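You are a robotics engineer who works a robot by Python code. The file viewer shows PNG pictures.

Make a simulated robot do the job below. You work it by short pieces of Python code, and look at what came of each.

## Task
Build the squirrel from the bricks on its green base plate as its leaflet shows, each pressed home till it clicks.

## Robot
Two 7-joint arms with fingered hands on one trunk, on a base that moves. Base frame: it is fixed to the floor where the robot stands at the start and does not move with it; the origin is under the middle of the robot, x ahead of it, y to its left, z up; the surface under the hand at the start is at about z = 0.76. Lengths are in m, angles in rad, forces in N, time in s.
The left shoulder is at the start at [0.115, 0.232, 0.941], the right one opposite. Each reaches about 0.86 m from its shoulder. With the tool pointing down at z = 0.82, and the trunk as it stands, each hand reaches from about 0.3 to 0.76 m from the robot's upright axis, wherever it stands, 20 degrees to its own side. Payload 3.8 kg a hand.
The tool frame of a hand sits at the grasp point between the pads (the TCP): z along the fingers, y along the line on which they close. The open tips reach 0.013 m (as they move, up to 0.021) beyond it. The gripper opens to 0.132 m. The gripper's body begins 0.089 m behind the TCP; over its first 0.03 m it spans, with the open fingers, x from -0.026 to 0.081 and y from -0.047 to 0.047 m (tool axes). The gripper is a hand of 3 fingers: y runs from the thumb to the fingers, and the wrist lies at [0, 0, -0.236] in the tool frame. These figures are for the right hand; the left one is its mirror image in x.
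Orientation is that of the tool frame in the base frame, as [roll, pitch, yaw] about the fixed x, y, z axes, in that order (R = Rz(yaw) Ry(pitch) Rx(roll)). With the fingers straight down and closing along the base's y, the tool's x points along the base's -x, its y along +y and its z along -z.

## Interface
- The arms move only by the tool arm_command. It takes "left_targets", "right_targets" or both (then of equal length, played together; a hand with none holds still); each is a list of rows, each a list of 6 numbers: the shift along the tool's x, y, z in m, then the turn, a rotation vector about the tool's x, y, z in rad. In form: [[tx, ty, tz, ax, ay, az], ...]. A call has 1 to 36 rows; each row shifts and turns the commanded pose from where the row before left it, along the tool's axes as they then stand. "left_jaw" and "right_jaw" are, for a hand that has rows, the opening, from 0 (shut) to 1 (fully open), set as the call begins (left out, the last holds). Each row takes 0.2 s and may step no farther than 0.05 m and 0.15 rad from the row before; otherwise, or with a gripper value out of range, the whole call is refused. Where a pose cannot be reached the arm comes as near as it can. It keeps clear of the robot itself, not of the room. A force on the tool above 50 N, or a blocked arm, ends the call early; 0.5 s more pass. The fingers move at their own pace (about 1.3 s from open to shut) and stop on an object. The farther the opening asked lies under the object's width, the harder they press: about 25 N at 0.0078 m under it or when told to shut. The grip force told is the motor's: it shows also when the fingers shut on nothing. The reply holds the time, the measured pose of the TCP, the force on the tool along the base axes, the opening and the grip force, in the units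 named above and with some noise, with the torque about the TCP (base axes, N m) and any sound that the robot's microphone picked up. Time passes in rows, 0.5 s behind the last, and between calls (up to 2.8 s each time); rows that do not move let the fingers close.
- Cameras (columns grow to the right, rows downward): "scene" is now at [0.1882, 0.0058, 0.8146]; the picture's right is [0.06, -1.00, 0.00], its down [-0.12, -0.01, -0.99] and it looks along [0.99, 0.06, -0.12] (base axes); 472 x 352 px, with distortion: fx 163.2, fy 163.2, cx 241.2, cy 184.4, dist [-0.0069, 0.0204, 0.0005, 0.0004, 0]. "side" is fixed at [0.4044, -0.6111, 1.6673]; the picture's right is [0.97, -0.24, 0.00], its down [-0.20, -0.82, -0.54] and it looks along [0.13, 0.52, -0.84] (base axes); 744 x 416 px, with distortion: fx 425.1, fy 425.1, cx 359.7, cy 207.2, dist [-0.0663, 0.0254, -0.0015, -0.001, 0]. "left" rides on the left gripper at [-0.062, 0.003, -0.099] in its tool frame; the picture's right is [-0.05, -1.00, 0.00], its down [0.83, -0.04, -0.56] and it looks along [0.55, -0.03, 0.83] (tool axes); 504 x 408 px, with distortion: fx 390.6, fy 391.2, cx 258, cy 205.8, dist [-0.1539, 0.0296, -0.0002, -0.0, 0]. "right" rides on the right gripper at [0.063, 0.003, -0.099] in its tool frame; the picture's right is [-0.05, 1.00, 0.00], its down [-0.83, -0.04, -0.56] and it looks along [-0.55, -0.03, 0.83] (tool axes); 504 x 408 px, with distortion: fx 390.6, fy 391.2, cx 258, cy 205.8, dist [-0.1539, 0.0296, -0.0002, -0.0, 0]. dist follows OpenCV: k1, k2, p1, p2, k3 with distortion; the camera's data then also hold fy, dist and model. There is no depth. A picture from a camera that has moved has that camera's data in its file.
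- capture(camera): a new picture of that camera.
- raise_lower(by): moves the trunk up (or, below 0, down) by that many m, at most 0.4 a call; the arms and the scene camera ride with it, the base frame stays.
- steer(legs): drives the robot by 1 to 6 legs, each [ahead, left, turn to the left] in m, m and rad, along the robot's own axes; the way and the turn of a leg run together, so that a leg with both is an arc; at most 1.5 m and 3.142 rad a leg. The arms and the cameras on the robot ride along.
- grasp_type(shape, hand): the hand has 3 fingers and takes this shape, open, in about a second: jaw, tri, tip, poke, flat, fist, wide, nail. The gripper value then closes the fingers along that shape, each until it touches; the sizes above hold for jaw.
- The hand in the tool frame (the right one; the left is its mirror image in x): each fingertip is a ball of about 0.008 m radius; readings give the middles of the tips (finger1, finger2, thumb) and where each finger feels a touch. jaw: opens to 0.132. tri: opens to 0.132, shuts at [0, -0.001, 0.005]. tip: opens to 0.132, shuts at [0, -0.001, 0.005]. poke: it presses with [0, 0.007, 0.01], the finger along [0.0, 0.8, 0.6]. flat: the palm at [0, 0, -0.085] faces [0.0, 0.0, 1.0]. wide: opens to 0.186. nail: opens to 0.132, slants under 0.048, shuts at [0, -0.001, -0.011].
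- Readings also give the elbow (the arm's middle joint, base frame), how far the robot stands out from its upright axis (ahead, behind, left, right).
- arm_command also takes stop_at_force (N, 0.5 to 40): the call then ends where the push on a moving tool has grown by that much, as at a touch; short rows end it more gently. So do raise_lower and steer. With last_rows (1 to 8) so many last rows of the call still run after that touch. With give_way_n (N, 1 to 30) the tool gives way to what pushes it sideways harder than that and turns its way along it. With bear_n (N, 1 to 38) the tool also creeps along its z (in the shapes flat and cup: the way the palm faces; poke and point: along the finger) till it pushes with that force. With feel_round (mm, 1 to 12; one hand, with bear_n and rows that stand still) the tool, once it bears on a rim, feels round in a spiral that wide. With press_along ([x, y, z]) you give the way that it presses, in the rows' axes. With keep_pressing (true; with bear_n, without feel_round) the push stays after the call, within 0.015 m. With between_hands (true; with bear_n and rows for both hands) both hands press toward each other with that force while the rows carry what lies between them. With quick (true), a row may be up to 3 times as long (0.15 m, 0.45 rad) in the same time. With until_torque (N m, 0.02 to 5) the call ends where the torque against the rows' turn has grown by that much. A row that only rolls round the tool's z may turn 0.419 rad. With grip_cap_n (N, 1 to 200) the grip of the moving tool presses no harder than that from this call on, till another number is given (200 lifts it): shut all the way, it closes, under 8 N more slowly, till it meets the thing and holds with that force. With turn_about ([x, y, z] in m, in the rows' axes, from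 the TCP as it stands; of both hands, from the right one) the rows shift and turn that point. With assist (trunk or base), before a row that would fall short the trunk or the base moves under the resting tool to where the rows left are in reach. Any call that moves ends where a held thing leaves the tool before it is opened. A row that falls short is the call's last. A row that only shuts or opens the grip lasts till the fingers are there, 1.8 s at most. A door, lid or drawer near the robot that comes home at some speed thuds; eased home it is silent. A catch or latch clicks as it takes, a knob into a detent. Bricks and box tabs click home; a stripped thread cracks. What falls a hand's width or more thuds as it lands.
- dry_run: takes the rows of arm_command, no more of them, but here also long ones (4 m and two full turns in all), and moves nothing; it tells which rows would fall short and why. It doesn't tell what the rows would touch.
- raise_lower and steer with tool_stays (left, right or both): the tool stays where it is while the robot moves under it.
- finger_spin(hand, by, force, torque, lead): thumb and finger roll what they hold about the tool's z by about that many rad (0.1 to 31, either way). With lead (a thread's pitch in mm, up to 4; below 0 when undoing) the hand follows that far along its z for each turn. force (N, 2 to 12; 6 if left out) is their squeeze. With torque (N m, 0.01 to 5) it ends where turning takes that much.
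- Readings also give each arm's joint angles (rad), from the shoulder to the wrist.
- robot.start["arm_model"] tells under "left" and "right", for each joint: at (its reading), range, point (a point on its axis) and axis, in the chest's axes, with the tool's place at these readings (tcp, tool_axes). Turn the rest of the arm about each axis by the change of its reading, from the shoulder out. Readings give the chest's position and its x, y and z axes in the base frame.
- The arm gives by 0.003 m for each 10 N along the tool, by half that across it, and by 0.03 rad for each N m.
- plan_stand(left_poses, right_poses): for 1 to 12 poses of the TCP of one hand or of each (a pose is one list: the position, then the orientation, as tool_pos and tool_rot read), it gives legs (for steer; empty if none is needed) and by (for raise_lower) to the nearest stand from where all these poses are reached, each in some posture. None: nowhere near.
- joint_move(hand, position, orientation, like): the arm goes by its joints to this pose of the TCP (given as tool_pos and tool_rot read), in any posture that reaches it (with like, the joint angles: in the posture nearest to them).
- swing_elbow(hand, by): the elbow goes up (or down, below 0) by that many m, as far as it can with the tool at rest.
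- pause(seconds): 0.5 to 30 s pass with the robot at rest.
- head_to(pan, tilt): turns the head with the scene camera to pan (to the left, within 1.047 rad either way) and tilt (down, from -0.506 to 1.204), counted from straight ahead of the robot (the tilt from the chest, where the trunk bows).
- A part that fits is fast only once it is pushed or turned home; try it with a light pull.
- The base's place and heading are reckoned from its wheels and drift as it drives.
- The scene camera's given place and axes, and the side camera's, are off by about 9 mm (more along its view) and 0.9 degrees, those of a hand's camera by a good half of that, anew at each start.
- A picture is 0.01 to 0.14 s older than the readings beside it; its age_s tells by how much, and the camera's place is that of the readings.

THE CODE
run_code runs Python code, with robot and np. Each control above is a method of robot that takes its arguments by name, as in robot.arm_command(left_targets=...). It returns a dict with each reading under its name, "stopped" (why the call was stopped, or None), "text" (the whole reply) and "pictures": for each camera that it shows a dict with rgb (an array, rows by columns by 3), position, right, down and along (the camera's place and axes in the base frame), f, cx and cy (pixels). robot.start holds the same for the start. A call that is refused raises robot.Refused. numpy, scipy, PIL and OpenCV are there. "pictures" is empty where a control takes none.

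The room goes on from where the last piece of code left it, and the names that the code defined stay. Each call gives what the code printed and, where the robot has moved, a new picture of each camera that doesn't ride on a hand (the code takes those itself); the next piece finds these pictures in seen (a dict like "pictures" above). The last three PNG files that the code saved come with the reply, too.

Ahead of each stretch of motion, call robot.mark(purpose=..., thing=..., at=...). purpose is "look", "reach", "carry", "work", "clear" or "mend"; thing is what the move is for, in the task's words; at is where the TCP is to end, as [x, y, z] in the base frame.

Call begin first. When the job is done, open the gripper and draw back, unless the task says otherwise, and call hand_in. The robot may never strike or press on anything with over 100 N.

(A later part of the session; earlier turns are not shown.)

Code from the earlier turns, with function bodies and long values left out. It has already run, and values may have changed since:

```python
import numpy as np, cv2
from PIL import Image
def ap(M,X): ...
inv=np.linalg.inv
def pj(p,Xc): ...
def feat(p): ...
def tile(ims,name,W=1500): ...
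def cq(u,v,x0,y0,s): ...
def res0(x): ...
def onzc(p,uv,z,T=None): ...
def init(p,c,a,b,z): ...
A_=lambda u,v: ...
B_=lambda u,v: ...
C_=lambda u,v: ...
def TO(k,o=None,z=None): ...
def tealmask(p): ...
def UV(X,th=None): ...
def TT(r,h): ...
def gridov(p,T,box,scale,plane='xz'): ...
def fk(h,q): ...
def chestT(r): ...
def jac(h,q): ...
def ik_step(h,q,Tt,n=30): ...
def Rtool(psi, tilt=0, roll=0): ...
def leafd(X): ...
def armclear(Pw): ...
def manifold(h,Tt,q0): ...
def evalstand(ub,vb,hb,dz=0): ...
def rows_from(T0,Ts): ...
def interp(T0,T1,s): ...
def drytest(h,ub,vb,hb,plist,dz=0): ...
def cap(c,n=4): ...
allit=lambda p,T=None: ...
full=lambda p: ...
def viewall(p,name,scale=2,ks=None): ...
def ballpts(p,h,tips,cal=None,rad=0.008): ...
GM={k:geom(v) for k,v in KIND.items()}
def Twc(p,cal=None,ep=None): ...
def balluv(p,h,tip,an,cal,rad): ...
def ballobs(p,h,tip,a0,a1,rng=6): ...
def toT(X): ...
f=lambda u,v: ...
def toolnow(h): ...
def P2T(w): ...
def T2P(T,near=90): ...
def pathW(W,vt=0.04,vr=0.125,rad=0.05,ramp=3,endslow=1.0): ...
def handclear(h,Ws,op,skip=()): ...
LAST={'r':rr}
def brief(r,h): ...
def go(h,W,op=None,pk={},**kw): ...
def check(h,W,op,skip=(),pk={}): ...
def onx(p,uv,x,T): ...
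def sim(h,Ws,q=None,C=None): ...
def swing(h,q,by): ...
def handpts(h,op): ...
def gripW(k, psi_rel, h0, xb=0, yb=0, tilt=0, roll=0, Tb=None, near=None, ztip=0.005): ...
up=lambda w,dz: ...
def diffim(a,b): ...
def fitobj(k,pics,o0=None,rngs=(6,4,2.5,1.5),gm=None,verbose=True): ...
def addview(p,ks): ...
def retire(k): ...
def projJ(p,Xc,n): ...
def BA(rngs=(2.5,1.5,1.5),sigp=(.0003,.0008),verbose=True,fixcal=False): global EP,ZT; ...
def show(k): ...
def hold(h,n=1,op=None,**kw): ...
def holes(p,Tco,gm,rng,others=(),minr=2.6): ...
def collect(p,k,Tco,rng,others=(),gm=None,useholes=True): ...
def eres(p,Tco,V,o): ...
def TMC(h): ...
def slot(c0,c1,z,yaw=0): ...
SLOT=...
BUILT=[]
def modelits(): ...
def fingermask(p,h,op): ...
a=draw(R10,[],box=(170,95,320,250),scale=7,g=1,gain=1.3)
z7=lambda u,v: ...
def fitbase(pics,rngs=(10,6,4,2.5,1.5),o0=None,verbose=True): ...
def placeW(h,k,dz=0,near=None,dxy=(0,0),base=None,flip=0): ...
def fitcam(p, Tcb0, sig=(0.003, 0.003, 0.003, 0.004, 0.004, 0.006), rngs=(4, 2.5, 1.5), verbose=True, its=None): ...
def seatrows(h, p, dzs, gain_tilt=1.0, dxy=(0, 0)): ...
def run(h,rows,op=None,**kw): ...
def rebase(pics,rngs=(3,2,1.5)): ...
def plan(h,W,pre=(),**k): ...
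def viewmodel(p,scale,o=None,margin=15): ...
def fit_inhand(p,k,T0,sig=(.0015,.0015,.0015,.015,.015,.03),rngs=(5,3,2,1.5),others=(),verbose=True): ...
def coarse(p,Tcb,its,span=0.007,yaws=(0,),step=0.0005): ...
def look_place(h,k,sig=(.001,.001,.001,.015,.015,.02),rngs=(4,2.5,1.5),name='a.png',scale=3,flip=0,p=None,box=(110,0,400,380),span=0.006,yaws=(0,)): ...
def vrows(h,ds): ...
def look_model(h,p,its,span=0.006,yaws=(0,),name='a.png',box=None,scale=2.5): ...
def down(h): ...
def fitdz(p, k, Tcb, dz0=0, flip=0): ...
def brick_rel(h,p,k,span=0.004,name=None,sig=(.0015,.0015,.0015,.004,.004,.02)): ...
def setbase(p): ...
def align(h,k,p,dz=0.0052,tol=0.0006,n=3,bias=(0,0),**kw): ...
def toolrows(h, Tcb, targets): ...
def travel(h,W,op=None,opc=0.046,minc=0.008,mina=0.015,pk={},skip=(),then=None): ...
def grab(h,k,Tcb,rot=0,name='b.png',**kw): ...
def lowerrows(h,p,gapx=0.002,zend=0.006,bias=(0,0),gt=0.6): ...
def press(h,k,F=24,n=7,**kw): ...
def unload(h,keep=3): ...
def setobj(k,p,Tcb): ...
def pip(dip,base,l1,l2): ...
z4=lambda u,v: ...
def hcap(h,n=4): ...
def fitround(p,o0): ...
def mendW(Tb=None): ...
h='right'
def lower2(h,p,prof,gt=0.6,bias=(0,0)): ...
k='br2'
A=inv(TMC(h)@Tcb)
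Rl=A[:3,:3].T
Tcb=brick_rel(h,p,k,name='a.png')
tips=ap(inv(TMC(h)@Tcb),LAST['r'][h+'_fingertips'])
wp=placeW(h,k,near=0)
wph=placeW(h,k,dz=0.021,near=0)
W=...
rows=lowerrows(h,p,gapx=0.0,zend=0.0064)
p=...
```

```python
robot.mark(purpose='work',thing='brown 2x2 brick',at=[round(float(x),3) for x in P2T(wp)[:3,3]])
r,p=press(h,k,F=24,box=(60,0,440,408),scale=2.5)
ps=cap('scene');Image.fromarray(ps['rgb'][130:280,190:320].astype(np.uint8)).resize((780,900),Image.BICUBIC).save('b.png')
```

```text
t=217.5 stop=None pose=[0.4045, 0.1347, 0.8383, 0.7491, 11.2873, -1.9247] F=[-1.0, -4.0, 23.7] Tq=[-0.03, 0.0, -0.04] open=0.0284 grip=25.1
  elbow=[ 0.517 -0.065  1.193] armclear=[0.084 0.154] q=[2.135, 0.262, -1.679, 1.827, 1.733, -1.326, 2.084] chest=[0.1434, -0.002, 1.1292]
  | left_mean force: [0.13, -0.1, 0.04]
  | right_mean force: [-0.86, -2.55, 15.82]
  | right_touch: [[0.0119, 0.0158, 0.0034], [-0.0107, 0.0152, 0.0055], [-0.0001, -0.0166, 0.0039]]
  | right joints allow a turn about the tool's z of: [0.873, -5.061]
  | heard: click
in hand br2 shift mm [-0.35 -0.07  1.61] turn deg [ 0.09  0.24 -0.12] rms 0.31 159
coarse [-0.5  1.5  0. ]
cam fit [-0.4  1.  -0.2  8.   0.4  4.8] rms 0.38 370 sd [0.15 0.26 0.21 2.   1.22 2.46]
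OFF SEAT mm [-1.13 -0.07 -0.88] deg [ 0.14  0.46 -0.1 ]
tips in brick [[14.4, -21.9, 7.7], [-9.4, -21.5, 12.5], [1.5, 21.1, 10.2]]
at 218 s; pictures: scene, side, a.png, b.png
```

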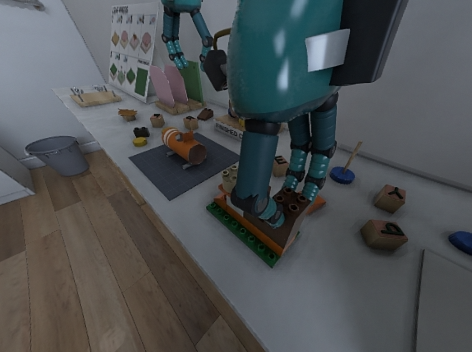

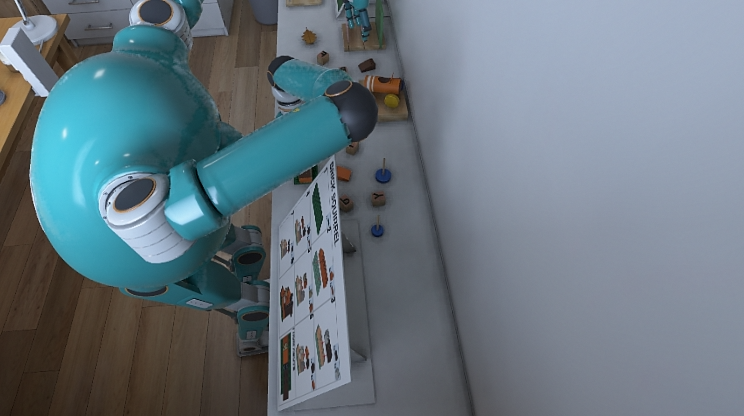

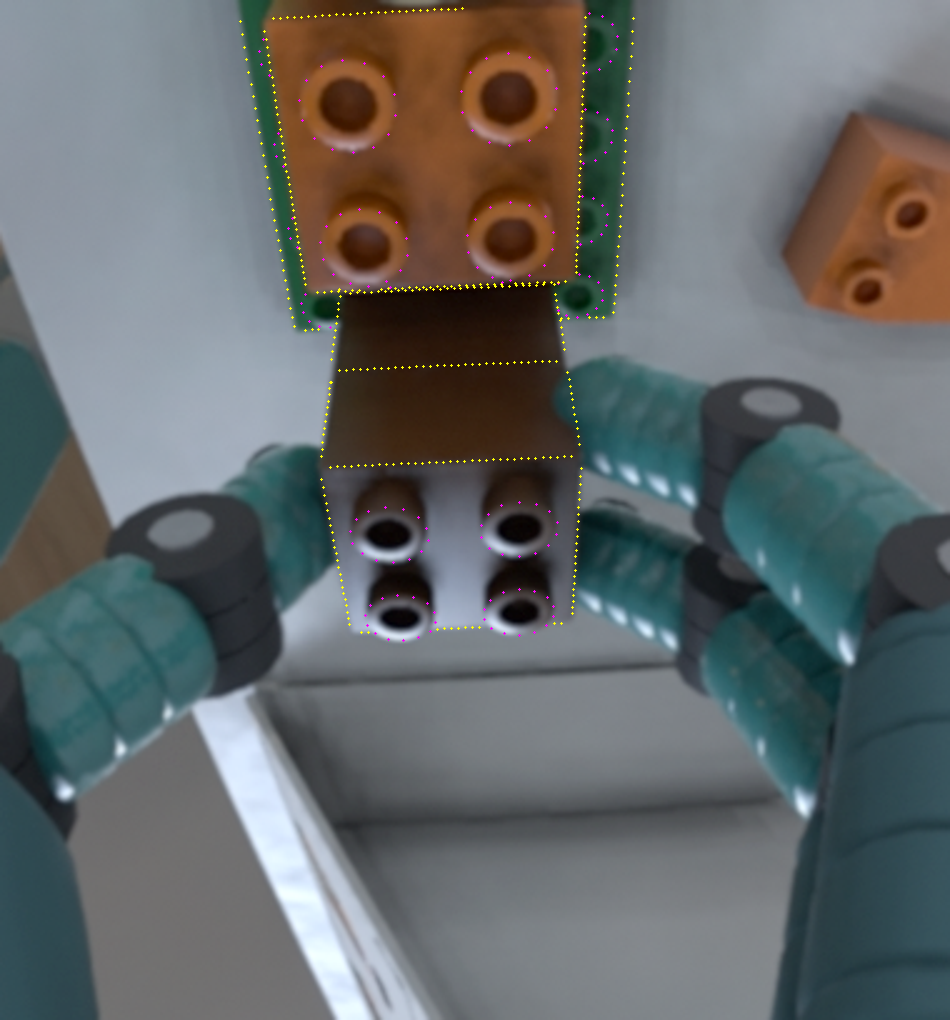

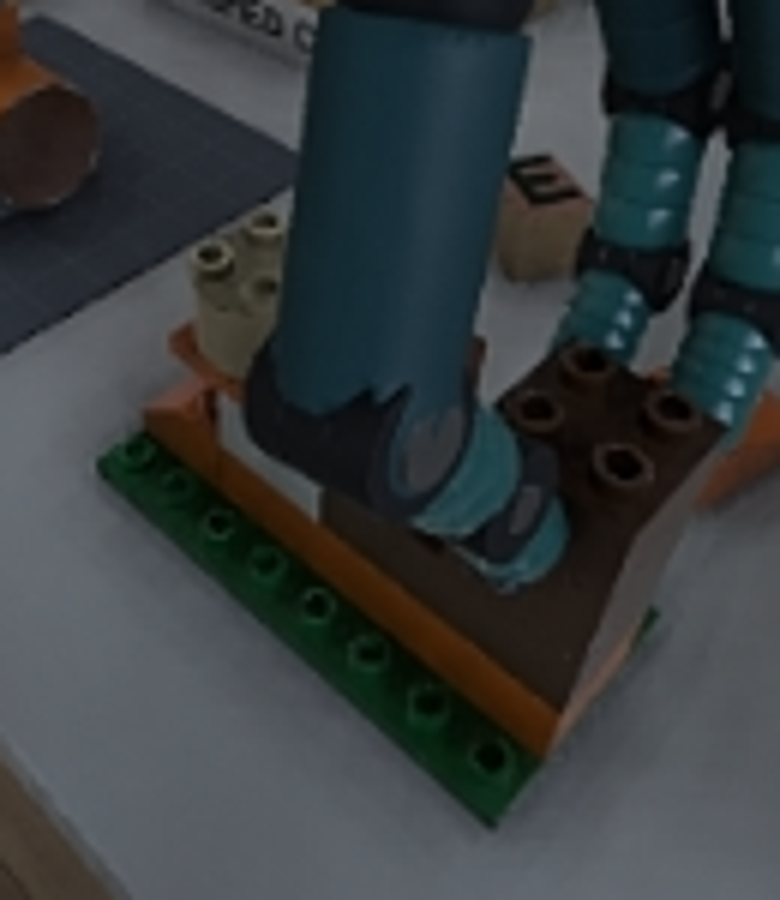

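```python
BUILT.append('br2');setbase(p)
def unload(h,keep=3,c=0.00040):
    F=LAST['r'][h+'_force'][2];d=max(0,F-keep)*c
    robot.mark(purpose='clear',thing='brick just pressed home',at=[round(float(x),3) for x in np.array(LAST['r'][h+'_tool_pos'])+[0,0,0.05]])
    return run(h,vrows(h,[d]))
def modelclear(h,Ws,op,skip=()):
    P=handpts(h,op);best=(9,None)
    for i,w in enumerate(Ws):
        for a,b,M in modelits():
            if a in skip or b in skip: continue
            X=ap(inv(TO('base')@M)@P2T(w),P[:,:3]);V=GM[b]['V'];lo=V.min(0);hi=V.max(0)+[0,0,.0046]
            d=(np.linalg.norm(np.maximum(np.maximum(lo-X,X-hi),0),axis=1)-P[:,3]).min()
            if d<best[0]: best=(round(float(d),4),b,i)
    return best
unload(h);r=hold(h,1,op=0.046)
p=hcap(h);Tcb,o=look_model(h,p,modelits(),name='a.png',scale=2);print((ap(inv(TMC(h)@Tcb),r[h+'_fingertips'])*1000).round(1).tolist());setbase(p)
k='oslope3';T2=brick_rel(h,p,k,name='b.png');setobj(k,p,T2)
wg=gripW(k,90,0.0124,xb=-0.009,tilt=-7,roll=-1.5,near=90,ztip=0.004);w0=T2P(toolnow(h),0);print(wg.round(4))
W=[up(w0,0.052)+[0,0,0,3,-2,0],[0.475,0.135,0.885,50,-2,-1.5],up(wg,0.036)]
Ws,rows=plan(h,W,pre=(0.008,),endslow=1.2);print(len(rows),handclear(h,Ws,0.046,skip=(k,)),modelclear(h,Ws,0.046),modelclear(h,Ws[3:],0.046),sim(h,list(Ws)+[wg])[1],handclear(h,[wg],0.046,skip=(k,)),modelclear(h,[wg],0.046));print(np.array2string(Ws,precision=3,suppress_small=True))
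```

```text
base [0.4036 0.1811] 89.66
t=218.2 stop=None pose=[0.4055, 0.1338, 0.8399, 0.7491, 11.2873, -1.8674] F=[0.5, 0.4, 3.8] Tq=[-0.03, 0.02, 0.02] open=0.0282 grip=25.1
  elbow=[ 0.514 -0.067  1.192] armclear=[0.084 0.152] q=[2.136, 0.265, -1.676, 1.833, 1.735, -1.328, 2.086] chest=[0.146, -0.0007, 1.1287]
  | right_touch: [[0.0119, 0.0162, 0.0034], [-0.0109, 0.015, 0.0051], [0.0008, -0.0155, 0.003]]
  | right joints allow a turn about the tool's z of: [1.571, -5.061]
t=219.3 stop=None pose=[0.4038, 0.1344, 0.839, 0.8064, 11.3446, -1.7528] F=[0.0, 0.1, -0.7] Tq=[-0.02, -0.01, 0.02] open=0.0458 grip=0.2
  elbow=[ 0.514 -0.067  1.192] armclear=[0.083 0.152] q=[2.135, 0.265, -1.677, 1.834, 1.733, -1.326, 2.087] chest=[0.1462, -0.0006, 1.1289]
  | left_mean force: [-0.13, -0.25, 0.08]
  | right_mean force: [0.31, -0.02, 1.59]
  | right joints allow a turn about the tool's z of: [1.571, -5.061]
coarse [ 0.  -1.5  0. ]
cam fit [-0.8  1.1  0.2  4.9  4.2  1.4] rms 0.38 497 sd [0.14 0.24 0.17 1.82 1.12 1.2 ]
base [0.405 0.181] 89.78
[[-35.7, -30.0, 70.5], [-59.3, -31.5, 75.0], [-48.7, 30.6, 72.1]]
base [0.405 0.181] 89.78
cam fit [-1.8 -0.7 -0.1 -0.   5.6 11.2] rms 0.2 198 sd [1.13 0.79 0.98 3.59 6.38 6.27]
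tips in brick [[-63.0, -9.1, 71.0], [-54.8, -31.2, 75.4], [-117.4, -38.8, 73.0]]
oslope3 [0.4984 0.1352] -16.87
[ 0.4902  0.1376  0.7765 73.1277 -7.     -1.5   ]
16 {'E': 0.033, 'R': 0.034, 'b': 0.043, 'top1': 0.085} (0.0068, 'br2', 1) (0.0235, 'br2', 0) leaf/wall [0.011 0.12 ] err 0.0000 elbow [ 0.545 -0.155  1.116] margin j4 0.58 {'E': 0.016, 'R': 0.021, 'b': 0.027, 'stick1': 0.067} (0.0342, 'br2', 0)
[[ 0.405  0.133  0.845  0.899 11.25  -1.772]
 [ 0.405  0.133  0.852  1.316 10.972 -1.772]
 [ 0.405  0.133  0.87   2.644 10.119 -1.771]
 [ 0.411  0.134  0.884  7.759  8.445 -1.747]
 [ 0.421  0.134  0.888 14.114  6.774 -1.711]
 [ 0.43   0.134  0.888 20.494  5.2   -1.674]
 [ 0.44   0.134  0.887 26.878  3.643 -1.636]
 [ 0.449  0.134  0.886 33.264  2.091 -1.6  ]
 [ 0.458  0.135  0.883 39.653  0.553 -1.567]
 [ 0.467  0.135  0.878 46.046 -0.966 -1.538]
 [ 0.474  0.135  0.87  52.446 -2.459 -1.515]
 [ 0.481  0.136  0.857 58.855 -3.909 -1.501]
 [ 0.485  0.137  0.838 65.099 -5.264 -1.5  ]
 [ 0.488  0.137  0.824 69.559 -6.229 -1.5  ]
 [ 0.49   0.137  0.815 72.236 -6.807 -1.5  ]
 [ 0.49   0.138  0.813 73.128 -7.    -1.5  ]]
at 219 s; pictures: scene, side, a.png, b.png
```

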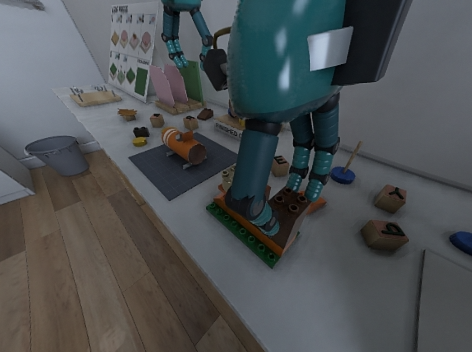

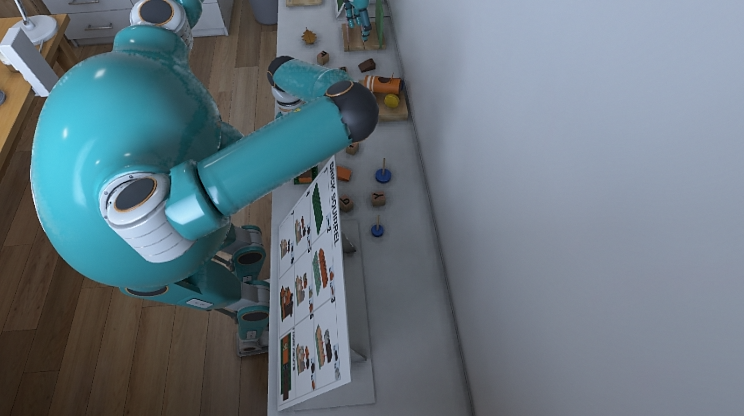

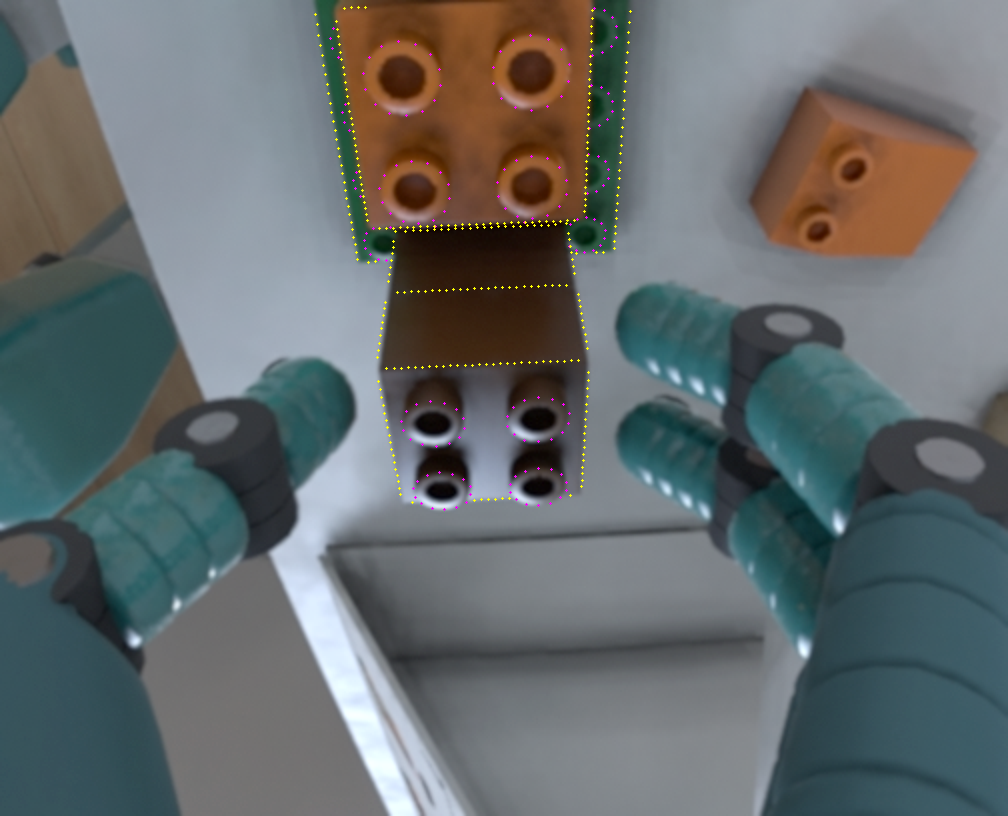

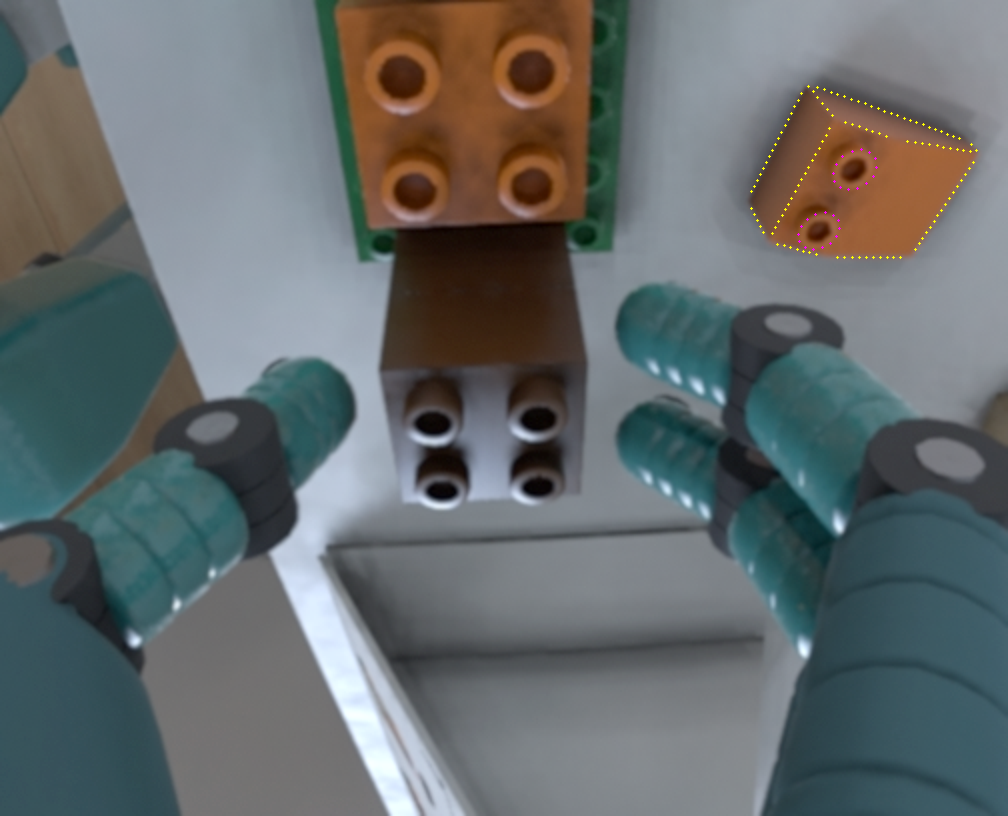

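```python
for tilt,roll in ((-7,-1.5),(-11,-1),(-12,0),(-13,0),(-14,0)):
    wg=gripW(k,90,0.0128,xb=-0.009,tilt=tilt,roll=roll,near=90,ztip=0.004)
    W=[up(w0,0.052)+[0,0,0,3,-2,0],[0.475,0.135,0.885,50,tilt/2,-1.5],up(wg,0.036)]
    Ws,rows=plan(h,W,pre=(0.008,),endslow=1.2)
    wp=T2P(TO('base')@SLOT[k]@inv(TO(k))@P2T(wg),180)
    W2=pathW([wg,up(wg,0.12),up(wp,0.045),wp])
    print(tilt,roll,wg.round(3),len(rows),sim(h,list(Ws)+[wg])[1],handclear(h,[wg],0.046,skip=(k,)))
    print('    ',wp.round(3),sim(h,list(Ws)+[wg]+list(W2[3:]))[1],modelclear(h,W2[:-2],0.028),handclear(h,W2,0.028,skip=(k,)))
```

```text
-7 -1.5 [ 0.49   0.138  0.777 73.128 -7.    -1.5  ] 16 leaf/wall [0.012 0.12 ] err 0.0000 elbow [ 0.545 -0.155  1.116] margin j4 0.57 {'E': 0.016, 'R': 0.021, 'b': 0.027, 'stick1': 0.068}
     [  0.405   0.181   0.847 179.785  -7.     -1.5  ] leaf/wall [0.012 0.12 ] err 0.0000 elbow [ 0.518 -0.063  1.146] margin j6 0.51 (0.022, 'br2', 18) {'E': 0.024, 'R': 0.027, 'b': 0.033, 'stick1': 0.071}
-11 -1 [  0.491   0.138   0.777  73.128 -11.     -1.   ] 16 leaf/wall [0.016 0.119] err 0.0000 elbow [ 0.545 -0.162  1.107] margin j4 0.56 {'E': 0.015, 'R': 0.022, 'b': 0.026, 'stick1': 0.06}
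     [  0.405   0.181   0.847 179.785 -11.     -1.   ] leaf/wall [0.016 0.119] err 0.0000 elbow [ 0.511 -0.049  1.141] margin j6 0.44 (0.0225, 'br2', 18) {'E': 0.023, 'R': 0.028, 'b': 0.032, 'stick1': 0.063}
-12 0 [  0.491   0.138   0.777  73.128 -12.     -0.   ] 16 leaf/wall [0.018 0.119] err 0.0000 elbow [ 0.545 -0.159  1.105] margin j4 0.56 {'E': 0.014, 'R': 0.022, 'b': 0.026, 'stick1': 0.058}
     [  0.405   0.181   0.847 179.785 -12.      0.   ] leaf/wall [0.018 0.119] err 0.0000 elbow [ 0.508 -0.044  1.141] margin j6 0.42 (0.0224, 'br2', 18) {'E': 0.022, 'R': 0.028, 'b': 0.033, 'stick1': 0.061}
-13 0 [  0.491   0.138   0.777  73.128 -13.      0.   ] 16 leaf/wall [0.02  0.119] err 0.0000 elbow [ 0.545 -0.161  1.103] margin j4 0.56 {'E': 0.014, 'R': 0.022, 'b': 0.025, 'stick1': 0.056}
     [  0.405   0.181   0.847 179.785 -13.      0.   ] leaf/wall [0.02  0.119] err 0.0000 elbow [ 0.506 -0.041  1.14 ] margin j6 0.40 (0.0226, 'br2', 18) {'E': 0.022, 'R': 0.028, 'b': 0.032, 'stick1': 0.059}
-14 0 [  0.491   0.138   0.777  73.128 -14.      0.   ] 16 leaf/wall [0.021 0.119] err 0.0000 elbow [ 0.545 -0.163  1.101] margin j4 0.56 {'E': 0.014, 'R': 0.022, 'b': 0.025, 'stick1': 0.054}
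     [  0.405   0.181   0.847 179.785 -14.      0.   ] leaf/wall [0.021 0.119] err 0.0000 elbow [ 0.504 -0.037  1.139] margin j6 0.38 (0.0227, 'br2', 18) {'E': 0.022, 'R': 0.028, 'b': 0.032, 'stick1': 0.057}
at 219 s; pictures: none, as the robot has not moved
```

```python
tilt,roll=-12,-0.5
wg=gripW(k,90,0.0128,xb=-0.009,tilt=tilt,roll=roll,near=90,ztip=0.004)
W=[up(w0,0.052)+[0,0,0,3,-2,0],[0.475,0.135,0.885,50,tilt/2,-1],up(wg,0.036)]
robot.mark(purpose='reach',thing='large orange slope',at=[round(float(x),3) for x in P2T(wg)[:3,3]])
r=travel(h,W,skip=(k,),then=wg,pk=dict(pre=(0.008,),endslow=1.2,vr=0.135))
p=hcap(h);Tcb=brick_rel(h,p,k,name='a.png',span=0.006);setobj(k,p,Tcb);print((Twc(p)@Tcb)[2,3])
ps=cap('scene');o=fitbase([ps],rngs=(4,3,2,1.5));Image.fromarray(viewmodel(ps,4,o)).save('b.png')
wg=gripW(k,90,0.0128,xb=-0.009,tilt=tilt,roll=roll,near=90,ztip=0.004);print(sim(h,[up(wg,0.02),wg])[1])
```

```text
15 rows {'E': 0.031, 'R': 0.034, 'b': 0.043, 'stick1': 0.08} leaf/wall [0.018 0.119] err 0.0000 elbow [ 0.545 -0.162  1.105] margin j4 0.57 | every row is in reach
t=222.7 stop=None pose=[0.491, 0.1389, 0.811, 73.2283, -11.8602, -0.2058] F=[0.0, 0.2, -0.6] Tq=[0.01, 0.02, 0.01] open=0.0454 grip=0.1
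  elbow=[ 0.548 -0.167  1.12 ] armclear=[0.033 0.12 ] q=[1.847, 0.513, -1.553, 1.663, 1.723, -1.215, 0.365] chest=[0.1461, -0.0006, 1.1291]
  | right joints allow a turn about the tool's z of: [3.316, -3.316]
cam fit [ 0.  -0.2 -1.5 -1.4  0.5 -7.3] rms 0.18 186 sd [0.62 0.68 0.68 3.84 3.6  6.8 ]
tips in brick [[-19.3, 32.4, 46.8], [4.1, 33.2, 41.5], [-8.2, -28.9, 44.9]]
oslope3 [0.4969 0.1337] -16.47
0.7616111333084676
base from ['scene'] [0.4046 0.1798] 89.73 rms 0.25 336
leaf/wall [0.017 0.12 ] err 0.0000 elbow [ 0.545 -0.163  1.104] margin j6 0.82
at 223 s; pictures: scene, side, a.png, b.png
```

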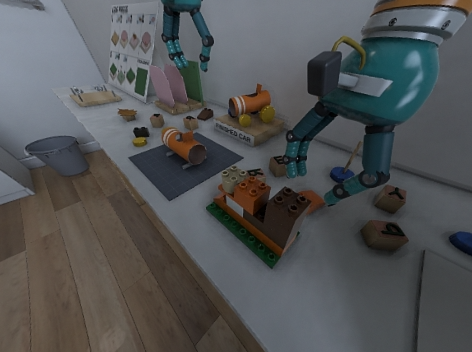

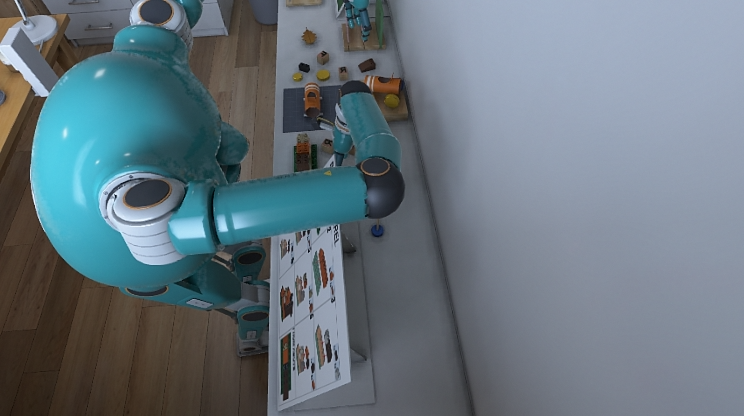

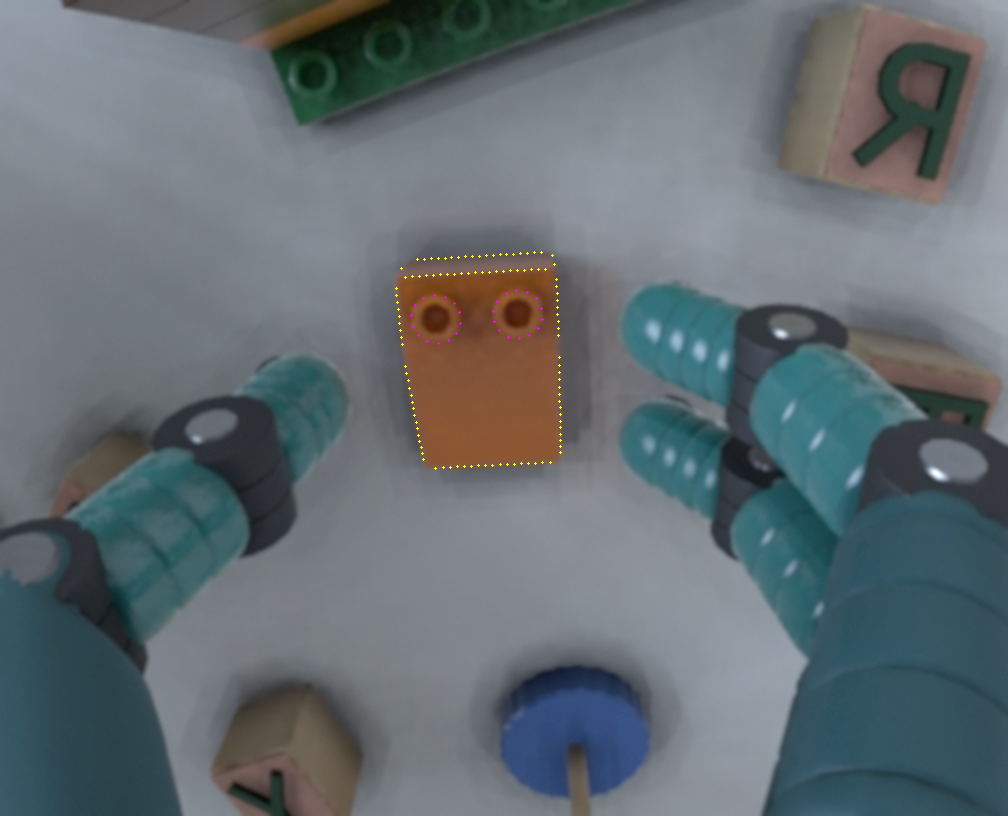

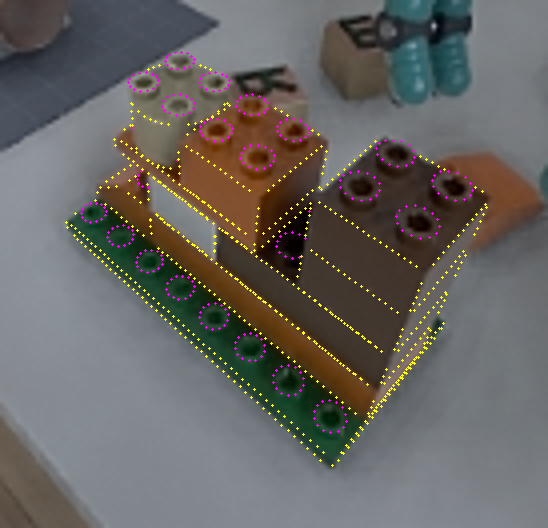

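```python
wg[2]+=0.0012
r=travel(h,[wg],skip=(k,),minc=0.006,pk=dict(endslow=1.3))
p=hcap(h);Tcb=brick_rel(h,p,k,name='a.png')
tips=ap(inv(TMC(h)@Tcb),LAST['r'][h+'_fingertips'])
def slopemargin(t):
    # distance of each tip's contact from the slope's side-face edges (back, top, slant)
    n=np.array([13.2,31.9]);n/=np.linalg.norm(n);t=t*1000
    return [[round(x+23.9,1),round(19.2-z,1),round(float(n@[-8-x,19.2-z]),1)] for x,y,z in t]
print(slopemargin(tips))
```

```text
4 rows {'E': 0.017, 'R': 0.023, 'b': 0.025, 'stick1': 0.059} leaf/wall [0.017 0.12 ] err 0.0000 elbow [ 0.545 -0.163  1.104] margin j6 0.80 | every row is in reach
t=223.9 stop=None pose=[0.4899, 0.1356, 0.7787, 73.1137, -11.8602, -0.2058] F=[-0.5, 0.6, 0.7] Tq=[0.0, 0.01, -0.01] open=0.0454 grip=0.0
  elbow=[ 0.545 -0.166  1.103] armclear=[0.017 0.122] q=[1.792, 0.492, -1.583, 1.644, 1.667, -1.178, 0.363] chest=[0.1461, -0.0006, 1.1291]
  | right joints allow a turn about the tool's z of: [2.618, -3.316]
cam fit [-0.2 -0.5 -0.8 -4.3  0.4 -3.8] rms 0.22 223 sd [0.49 0.7  0.43 4.92 3.61 5.45]
tips in brick [[-21.1, 29.2, 14.4], [2.3, 30.0, 9.1], [-10.1, -32.1, 12.7]]
[[np.float64(2.8), np.float64(4.8), 9.4], [np.float64(26.2), np.float64(10.1), 5.4], [np.float64(13.8), np.float64(6.5), 6.8]]
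at 224 s; pictures: scene, side, a.png
```

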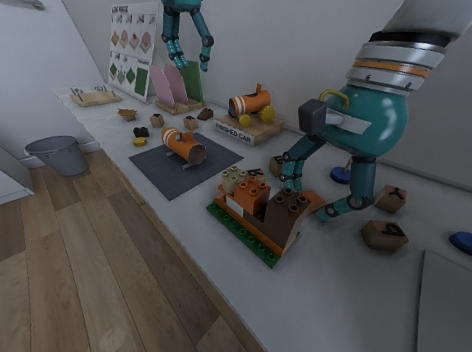

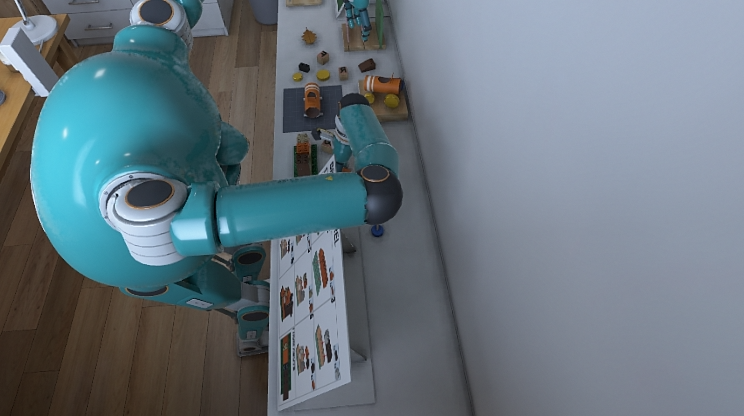

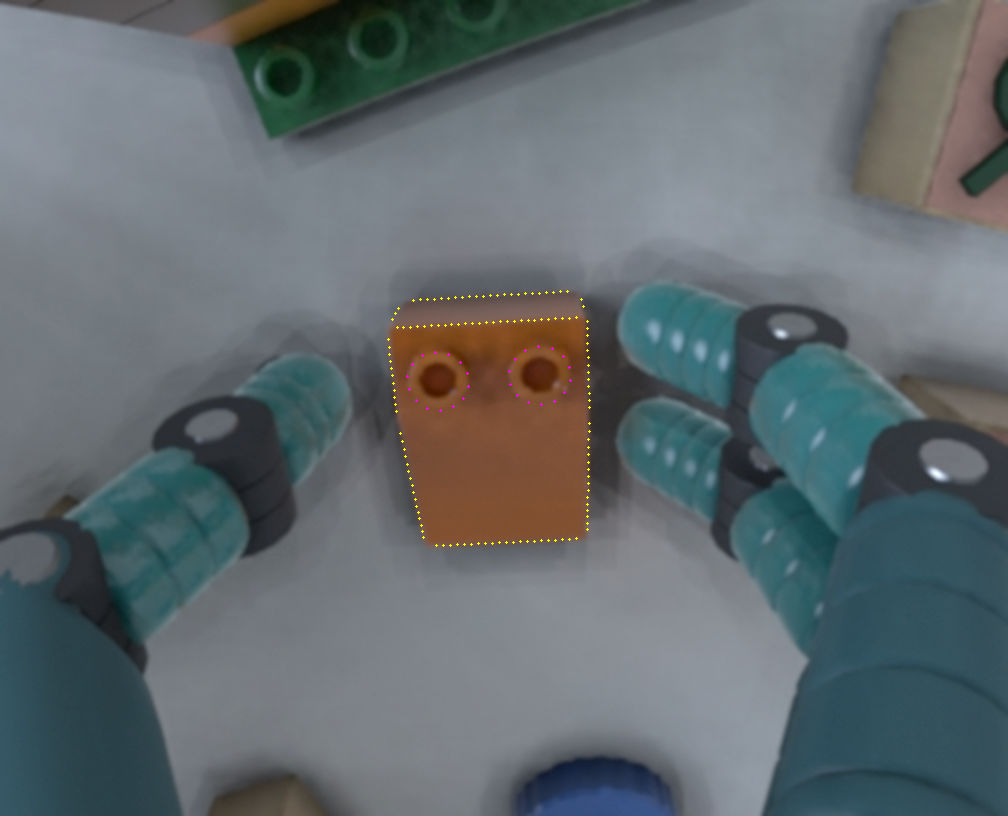

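```python
p=grab(h,k,Tcb,rot=0)
wp=placeW(h,k,near=180);wph=placeW(h,k,dz=0.024,near=180);print(wp.round(3))
w0=T2P(toolnow(h),73)
W=[up(w0,0.11)+[-0.004,0,0,12,0,0],[0.455,0.165,0.905,140,tilt,roll],up(wph,0.03)+[0.004,0,0,-3,0,0],wph]
Ws,rows=plan(h,W,pre=(0.006,),endslow=1.3,vr=0.135);print(len(rows),handclear(h,Ws,0.028),modelclear(h,Ws,0.028),sim(h,list(Ws)+[wp])[1]);print(np.array2string(Ws,precision=3,suppress_small=True));print(robot.dry_run(right_targets=rows)['text'][:200])
```

```text
t=225.4 stop=None pose=[0.49, 0.1355, 0.7788, 73.1137, -11.8602, -0.2058] F=[0.8, 0.5, -0.5] Tq=[-0.03, 0.04, 0.03] open=0.0266 grip=25.2
  elbow=[ 0.545 -0.166  1.103] armclear=[0.017 0.122] q=[1.792, 0.492, -1.583, 1.646, 1.667, -1.178, 0.365] chest=[0.1461, -0.0006, 1.1291]
  | left_mean force: [-0.15, 0.15, -0.24]
  | right_mean force: [-0.05, 0.0, 0.19]
  | right_touch: [[0.0124, 0.0174, 0.0055], [-0.0118, 0.0173, 0.0055], [0.0002, -0.0151, 0.0039]]
  | right joints allow a turn about the tool's z of: [2.618, -3.316]
in hand oslope3 shift mm [-0.35  0.14  0.62] turn deg [-0.81 -0.6  -0.39] rms 0.17 190
tips in brick [[-21.5, 21.8, 13.8], [2.1, 21.1, 9.2], [-9.3, -20.1, 11.9]]
[  0.405   0.18    0.847 179.888 -12.701  -1.088]
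20 {'E': 0.025, 'R': 0.03, 'b': 0.031, 'stick1': 0.062} (0.0207, 'br2', 19) leaf/wall [0.019 0.12 ] err 0.0000 elbow [ 0.508 -0.044  1.137] margin j6 0.38
[[  0.49    0.135   0.784  73.237 -11.86   -0.2  ]
 [  0.49    0.135   0.79   73.97  -11.86   -0.2  ]
 [  0.489   0.135   0.809  76.169 -11.86   -0.2  ]
 [  0.488   0.135   0.841  79.832 -11.86   -0.2  ]
 [  0.485   0.136   0.875  85.246 -11.864  -0.209]
 [  0.482   0.14    0.885  92.619 -11.881  -0.243]
 [  0.477   0.143   0.891  99.993 -11.898  -0.282]
 [  0.473   0.147   0.895 107.367 -11.917  -0.321]
 [  0.469   0.151   0.897 114.74  -11.937  -0.362]
 [  0.465   0.155   0.899 122.114 -11.964  -0.408]
 [  0.46    0.159   0.901 129.487 -12.005  -0.463]
 [  0.454   0.163   0.902 136.861 -12.061  -0.526]
 [  0.448   0.166   0.903 144.234 -12.135  -0.602]
 [  0.44    0.17    0.903 151.606 -12.233  -0.693]
 [  0.432   0.173   0.903 158.978 -12.361  -0.803]
 [  0.422   0.176   0.902 166.35  -12.501  -0.92 ]
 [  0.414   0.179   0.899 172.965 -12.622  -1.022]
 [  0.408   0.18    0.89  177.691 -12.696  -1.083]
 [  0.406   0.18    0.876 179.404 -12.701  -1.088]
 [  0.405   0.18    0.871 179.888 -12.701  -1.088]]
every row is in reach
right fingertips at the last pose, as now bent (base frame): [[0.404, 0.106, 0.872], [0.407, 0.129, 0.866], [0.447, 0.111, 0.869]]
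at 225 s; pictures: scene, side, b.png
```

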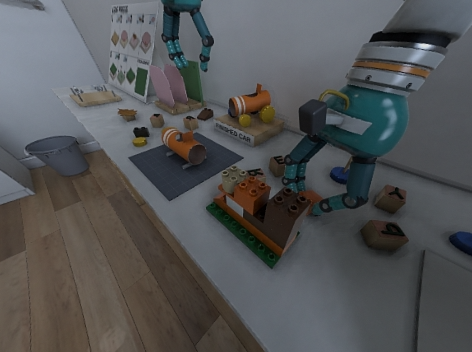

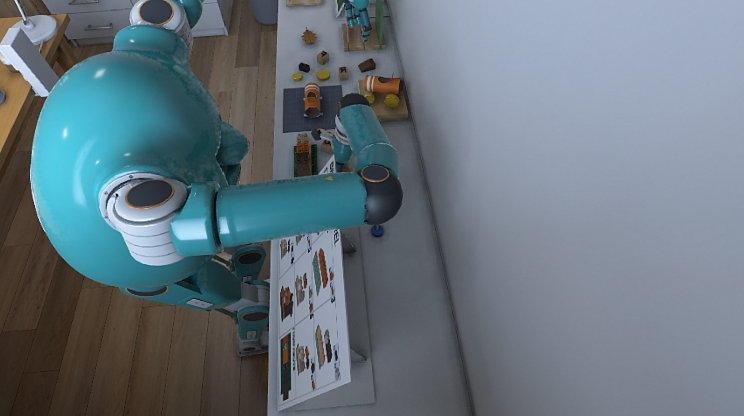

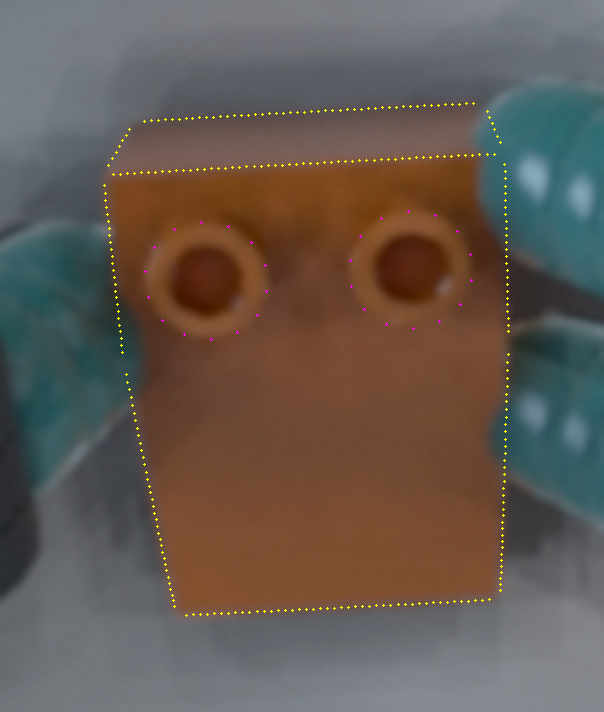

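```python
robot.mark(purpose='carry',thing='large orange slope',at=[round(float(x),3) for x in P2T(wp)[:3,3]])
r=travel(h,W,opc=0.028,pk=dict(pre=(0.006,),endslow=1.3,vr=0.135),then=wp)
p=look_place(h,k,box=(60,0,440,408),scale=2.5);setbase(p)
```

```text
20 rows {'E': 0.025, 'R': 0.03, 'b': 0.031, 'stick1': 0.062} leaf/wall [0.019 0.12 ] err 0.0000 elbow [ 0.508 -0.044  1.137] margin j6 0.38 | every row is in reach
t=229.9 stop=None pose=[0.4036, 0.1798, 0.8751, 179.8664, -12.3759, -0.8361] F=[-0.7, -0.4, -0.3] Tq=[-0.03, 0.0, 0.02] open=0.0266 grip=24.9
  elbow=[ 0.511 -0.049  1.156] armclear=[0.077 0.158] q=[2.033, 0.171, -1.447, 1.621, 1.728, -1.588, -1.121] chest=[0.1464, -0.0005, 1.1276]
  | right_touch: [[0.0107, 0.0167, 0.0057], [-0.0125, 0.0168, 0.0056], [0.0004, -0.0153, 0.004]]
  | right joints allow a turn about the tool's z of: [4.712, -1.745]
in hand oslope3 shift mm [-0.12 -0.12 -0.21] turn deg [-0.48  0.21  0.15] rms 0.21 170
coarse [-1.   0.5  0. ]
cam fit [-0.2  0.2  0.9  1.  -0.6  2.9] rms 0.23 467 sd [0.31 0.4  0.36 2.09 1.4  2.58]
OFF SEAT mm [ 0.76  1.89 27.09] deg [-0.55 -0.16  0.25]
base [0.4048 0.1802] 89.62
at 230 s; pictures: scene, side, a.png
```

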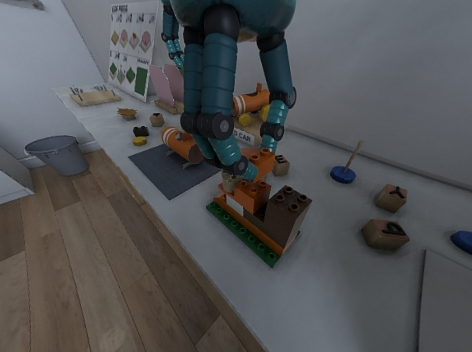

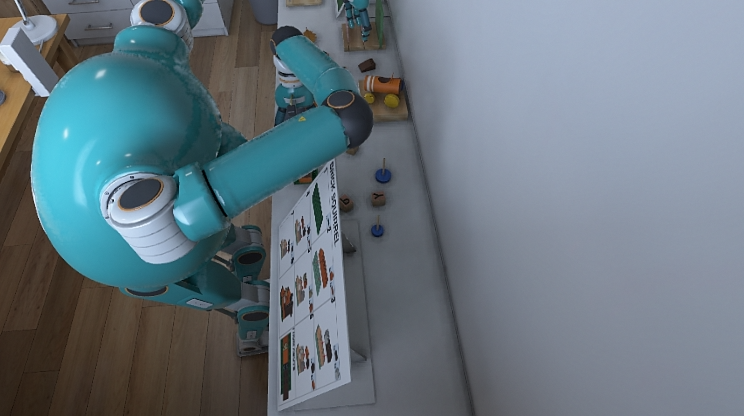

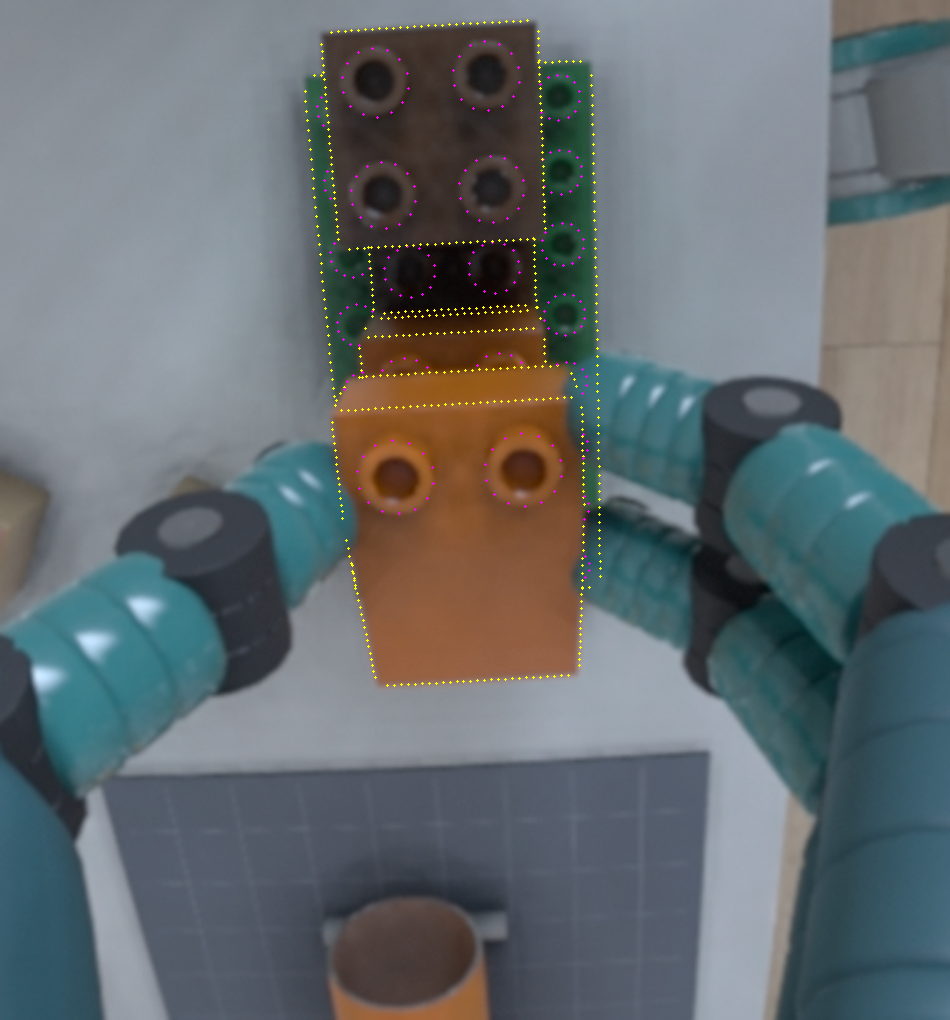

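```python
import os,glob
print(sorted([(f,os.path.getsize(f)) for f in glob.glob('*')]))
g=globals()
print([(n,v.get('cam'),v['rgb'].shape) for n,v in g.items() if isinstance(v,dict) and 'rgb' in v])
print([(n,len(v)) for n,v in g.items() if isinstance(v,(list,dict)) and len(v) and isinstance((list(v.values()) if isinstance(v,dict) else v)[0],dict)])
print([(n,v.shape) for n,v in g.items() if isinstance(v,np.ndarray) and v.ndim==3 and v.shape[0]>100])
```

```text
[('a.png', 529590), ('b.png', 159847), ('c.png', 378149), ('left.png', 710718), ('lib.py', 7206), ('now.json', 54), ('pics', 69632), ('printed.txt', 0), ('right.png', 816479), ('right_r.png', 1071207), ('scene.png', 829111), ('side_a.png', 615573), ('side_b.png', 592223)]
[('S', 'side', (416, 744, 3)), ('p', 'right', (408, 504, 3)), ('S4', 'side', (416, 744, 3)), ('C4', 'scene', (352, 472, 3)), ('R4', 'right', (408, 504, 3)), ('L4', 'left', (408, 504, 3)), ('R0', 'right', (408, 504, 3)), ('C0', 'scene', (352, 472, 3)), ('C3', 'scene', (352, 472, 3)), ('L0', 'left', (408, 504, 3)), ('C5', 'scene', (352, 472, 3)), ('L5', 'left', (408, 504, 3)), ('R5', 'right', (408, 504, 3)), ('S5', 'side', (416, 744, 3)), ('C6', 'scene', (352, 472, 3)), ('ps', 'scene', (352, 472, 3)), ('R6', 'right', (408, 504, 3)), ('R7', 'right', (408, 504, 3)), ('C7', 'scene', (352, 472, 3)), ('L7', 'left', (408, 504, 3)), ('S7', 'side', (416, 744, 3)), ('R8', 'right', (408, 504, 3)), ('R9', 'right', (408, 504, 3)), ('R10', 'right', (408, 504, 3)), ('C10', 'scene', (352, 472, 3)), ('L10', 'left', (408, 504, 3)), ('R11', 'right', (408, 504, 3)), ('C11', 'scene', (352, 472, 3)), ('R12', 'right', (408, 504, 3)), ('R13', 'right', (408, 504, 3)), ('R14', 'right', (408, 504, 3)), ('C14', 'scene', (352, 472, 3)), ('S14', 'side', (416, 744, 3)), ('R15',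 'right', (408, 504, 3)), ('C15', 'scene', (352, 472, 3)), ('L15', 'left', (408, 504, 3)), ('R16', 'right', (408, 504, 3)), ('R17', 'right', (408, 504, 3)), ('R18', 'right', (408, 504, 3)), ('R19', 'right', (408, 504, 3)), ('R20', 'right', (408, 504, 3)), ('R21', 'right', (408, 504, 3)), ('R22', 'right', (408, 504, 3)), ('R23', 'right', (408, 504, 3)), ('R24', 'right', (408, 504, 3)), ('C24', 'scene', (352, 472, 3)), ('R25', 'right', (408, 504, 3)), ('C25', 'scene', (352, 472, 3)), ('L25', 'left', (408, 504, 3)), ('R26', 'right', (408, 504, 3)), ('R27', 'right', (408, 504, 3)), ('R28', 'right', (408, 504, 3)), ('R29', 'right', (408, 504, 3)), ('R30', 'right', (408, 504, 3)), ('R31', 'right', (408, 504, 3)), ('R32', 'right', (408, 504, 3)), ('R33', 'right', (408, 504, 3)), ('R34', 'right', (408, 504, 3)), ('R35', 'right', (408, 504, 3)), ('C35', 'scene', (352, 472, 3)), ('L35', 'left', (408, 504, 3)), ('R36', 'right', (408, 504, 3)), ('R37', 'right', (408, 504, 3)), ('R38', 'right', (408, 504, 3)), ('R39', 'right', (408, 504, 3)), ('R40', 'right', (408, 504, 3)), ('R41', 'right', (408, 504, 3)), ('C41', 'scene', (352, 472, 3)), ('L41', 'left', (408, 504, 3)), ('R42', 'right', (408, 504, 3)), ('R43', 'right', (408, 504, 3)), ('R44', 'right', (408, 504, 3)), ('R45', 'right', (408, 504, 3)), ('R46', 'right', (408, 504, 3)), ('R47', 'right', (408, 504, 3)), ('C47', 'scene', (352, 472, 3)), ('L47', 'left', (408, 504, 3)), ('L48', 'left', (408, 504, 3)), ('C48', 'scene', (352, 472, 3)), ('S48', 'side', (416, 744, 3)), ('L49', 'left', (408, 504, 3)), ('S49', 'side', (416, 744, 3)), ('L50', 'left', (408, 504, 3)), ('L51', 'left', (408, 504, 3)), ('L52', 'left', (408, 504, 3)), ('L53', 'left', (408, 504, 3)), ('L54', 'left', (408, 504, 3)), ('L55', 'left', (408, 504, 3)), ('L56',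 'left', (408, 504, 3)), ('L57', 'left', (408, 504, 3)), ('C58', 'scene', (352, 472, 3)), ('L58', 'left', (408, 504, 3)), ('R58', 'right', (408, 504, 3)), ('S58', 'side', (416, 744, 3)), ('pd', 'side', (416, 744, 3)), ('pl', 'left', (408, 504, 3)), ('pr', 'right', (408, 504, 3))]
[('seen', 2), ('caps', 10), ('GM', 13), ('AM', 2), ('BO', 6), ('LAST', 1)]
[('im', (408, 504, 3)), ('a', (1085, 1050, 3))]
at 230 s; pictures: none, as the robot has not moved
```

```python
ims=[Image.fromarray(g[n]['rgb'].astype(np.uint8)).resize((504,408)) for n in ('R0','R4','C0','C3','C4','R5')]
o_=Image.new('RGB',(1512,816))
for i,im_ in enumerate(ims): o_.paste(im_,((i%3)*504,(i//3)*408))
o_.save('a.png');Image.open('right_r.png').save('b.png');Image.fromarray(a.astype(np.uint8)).save('c.png')
```

```text
at 230 s; pictures: a.png, b.png, c.png
```

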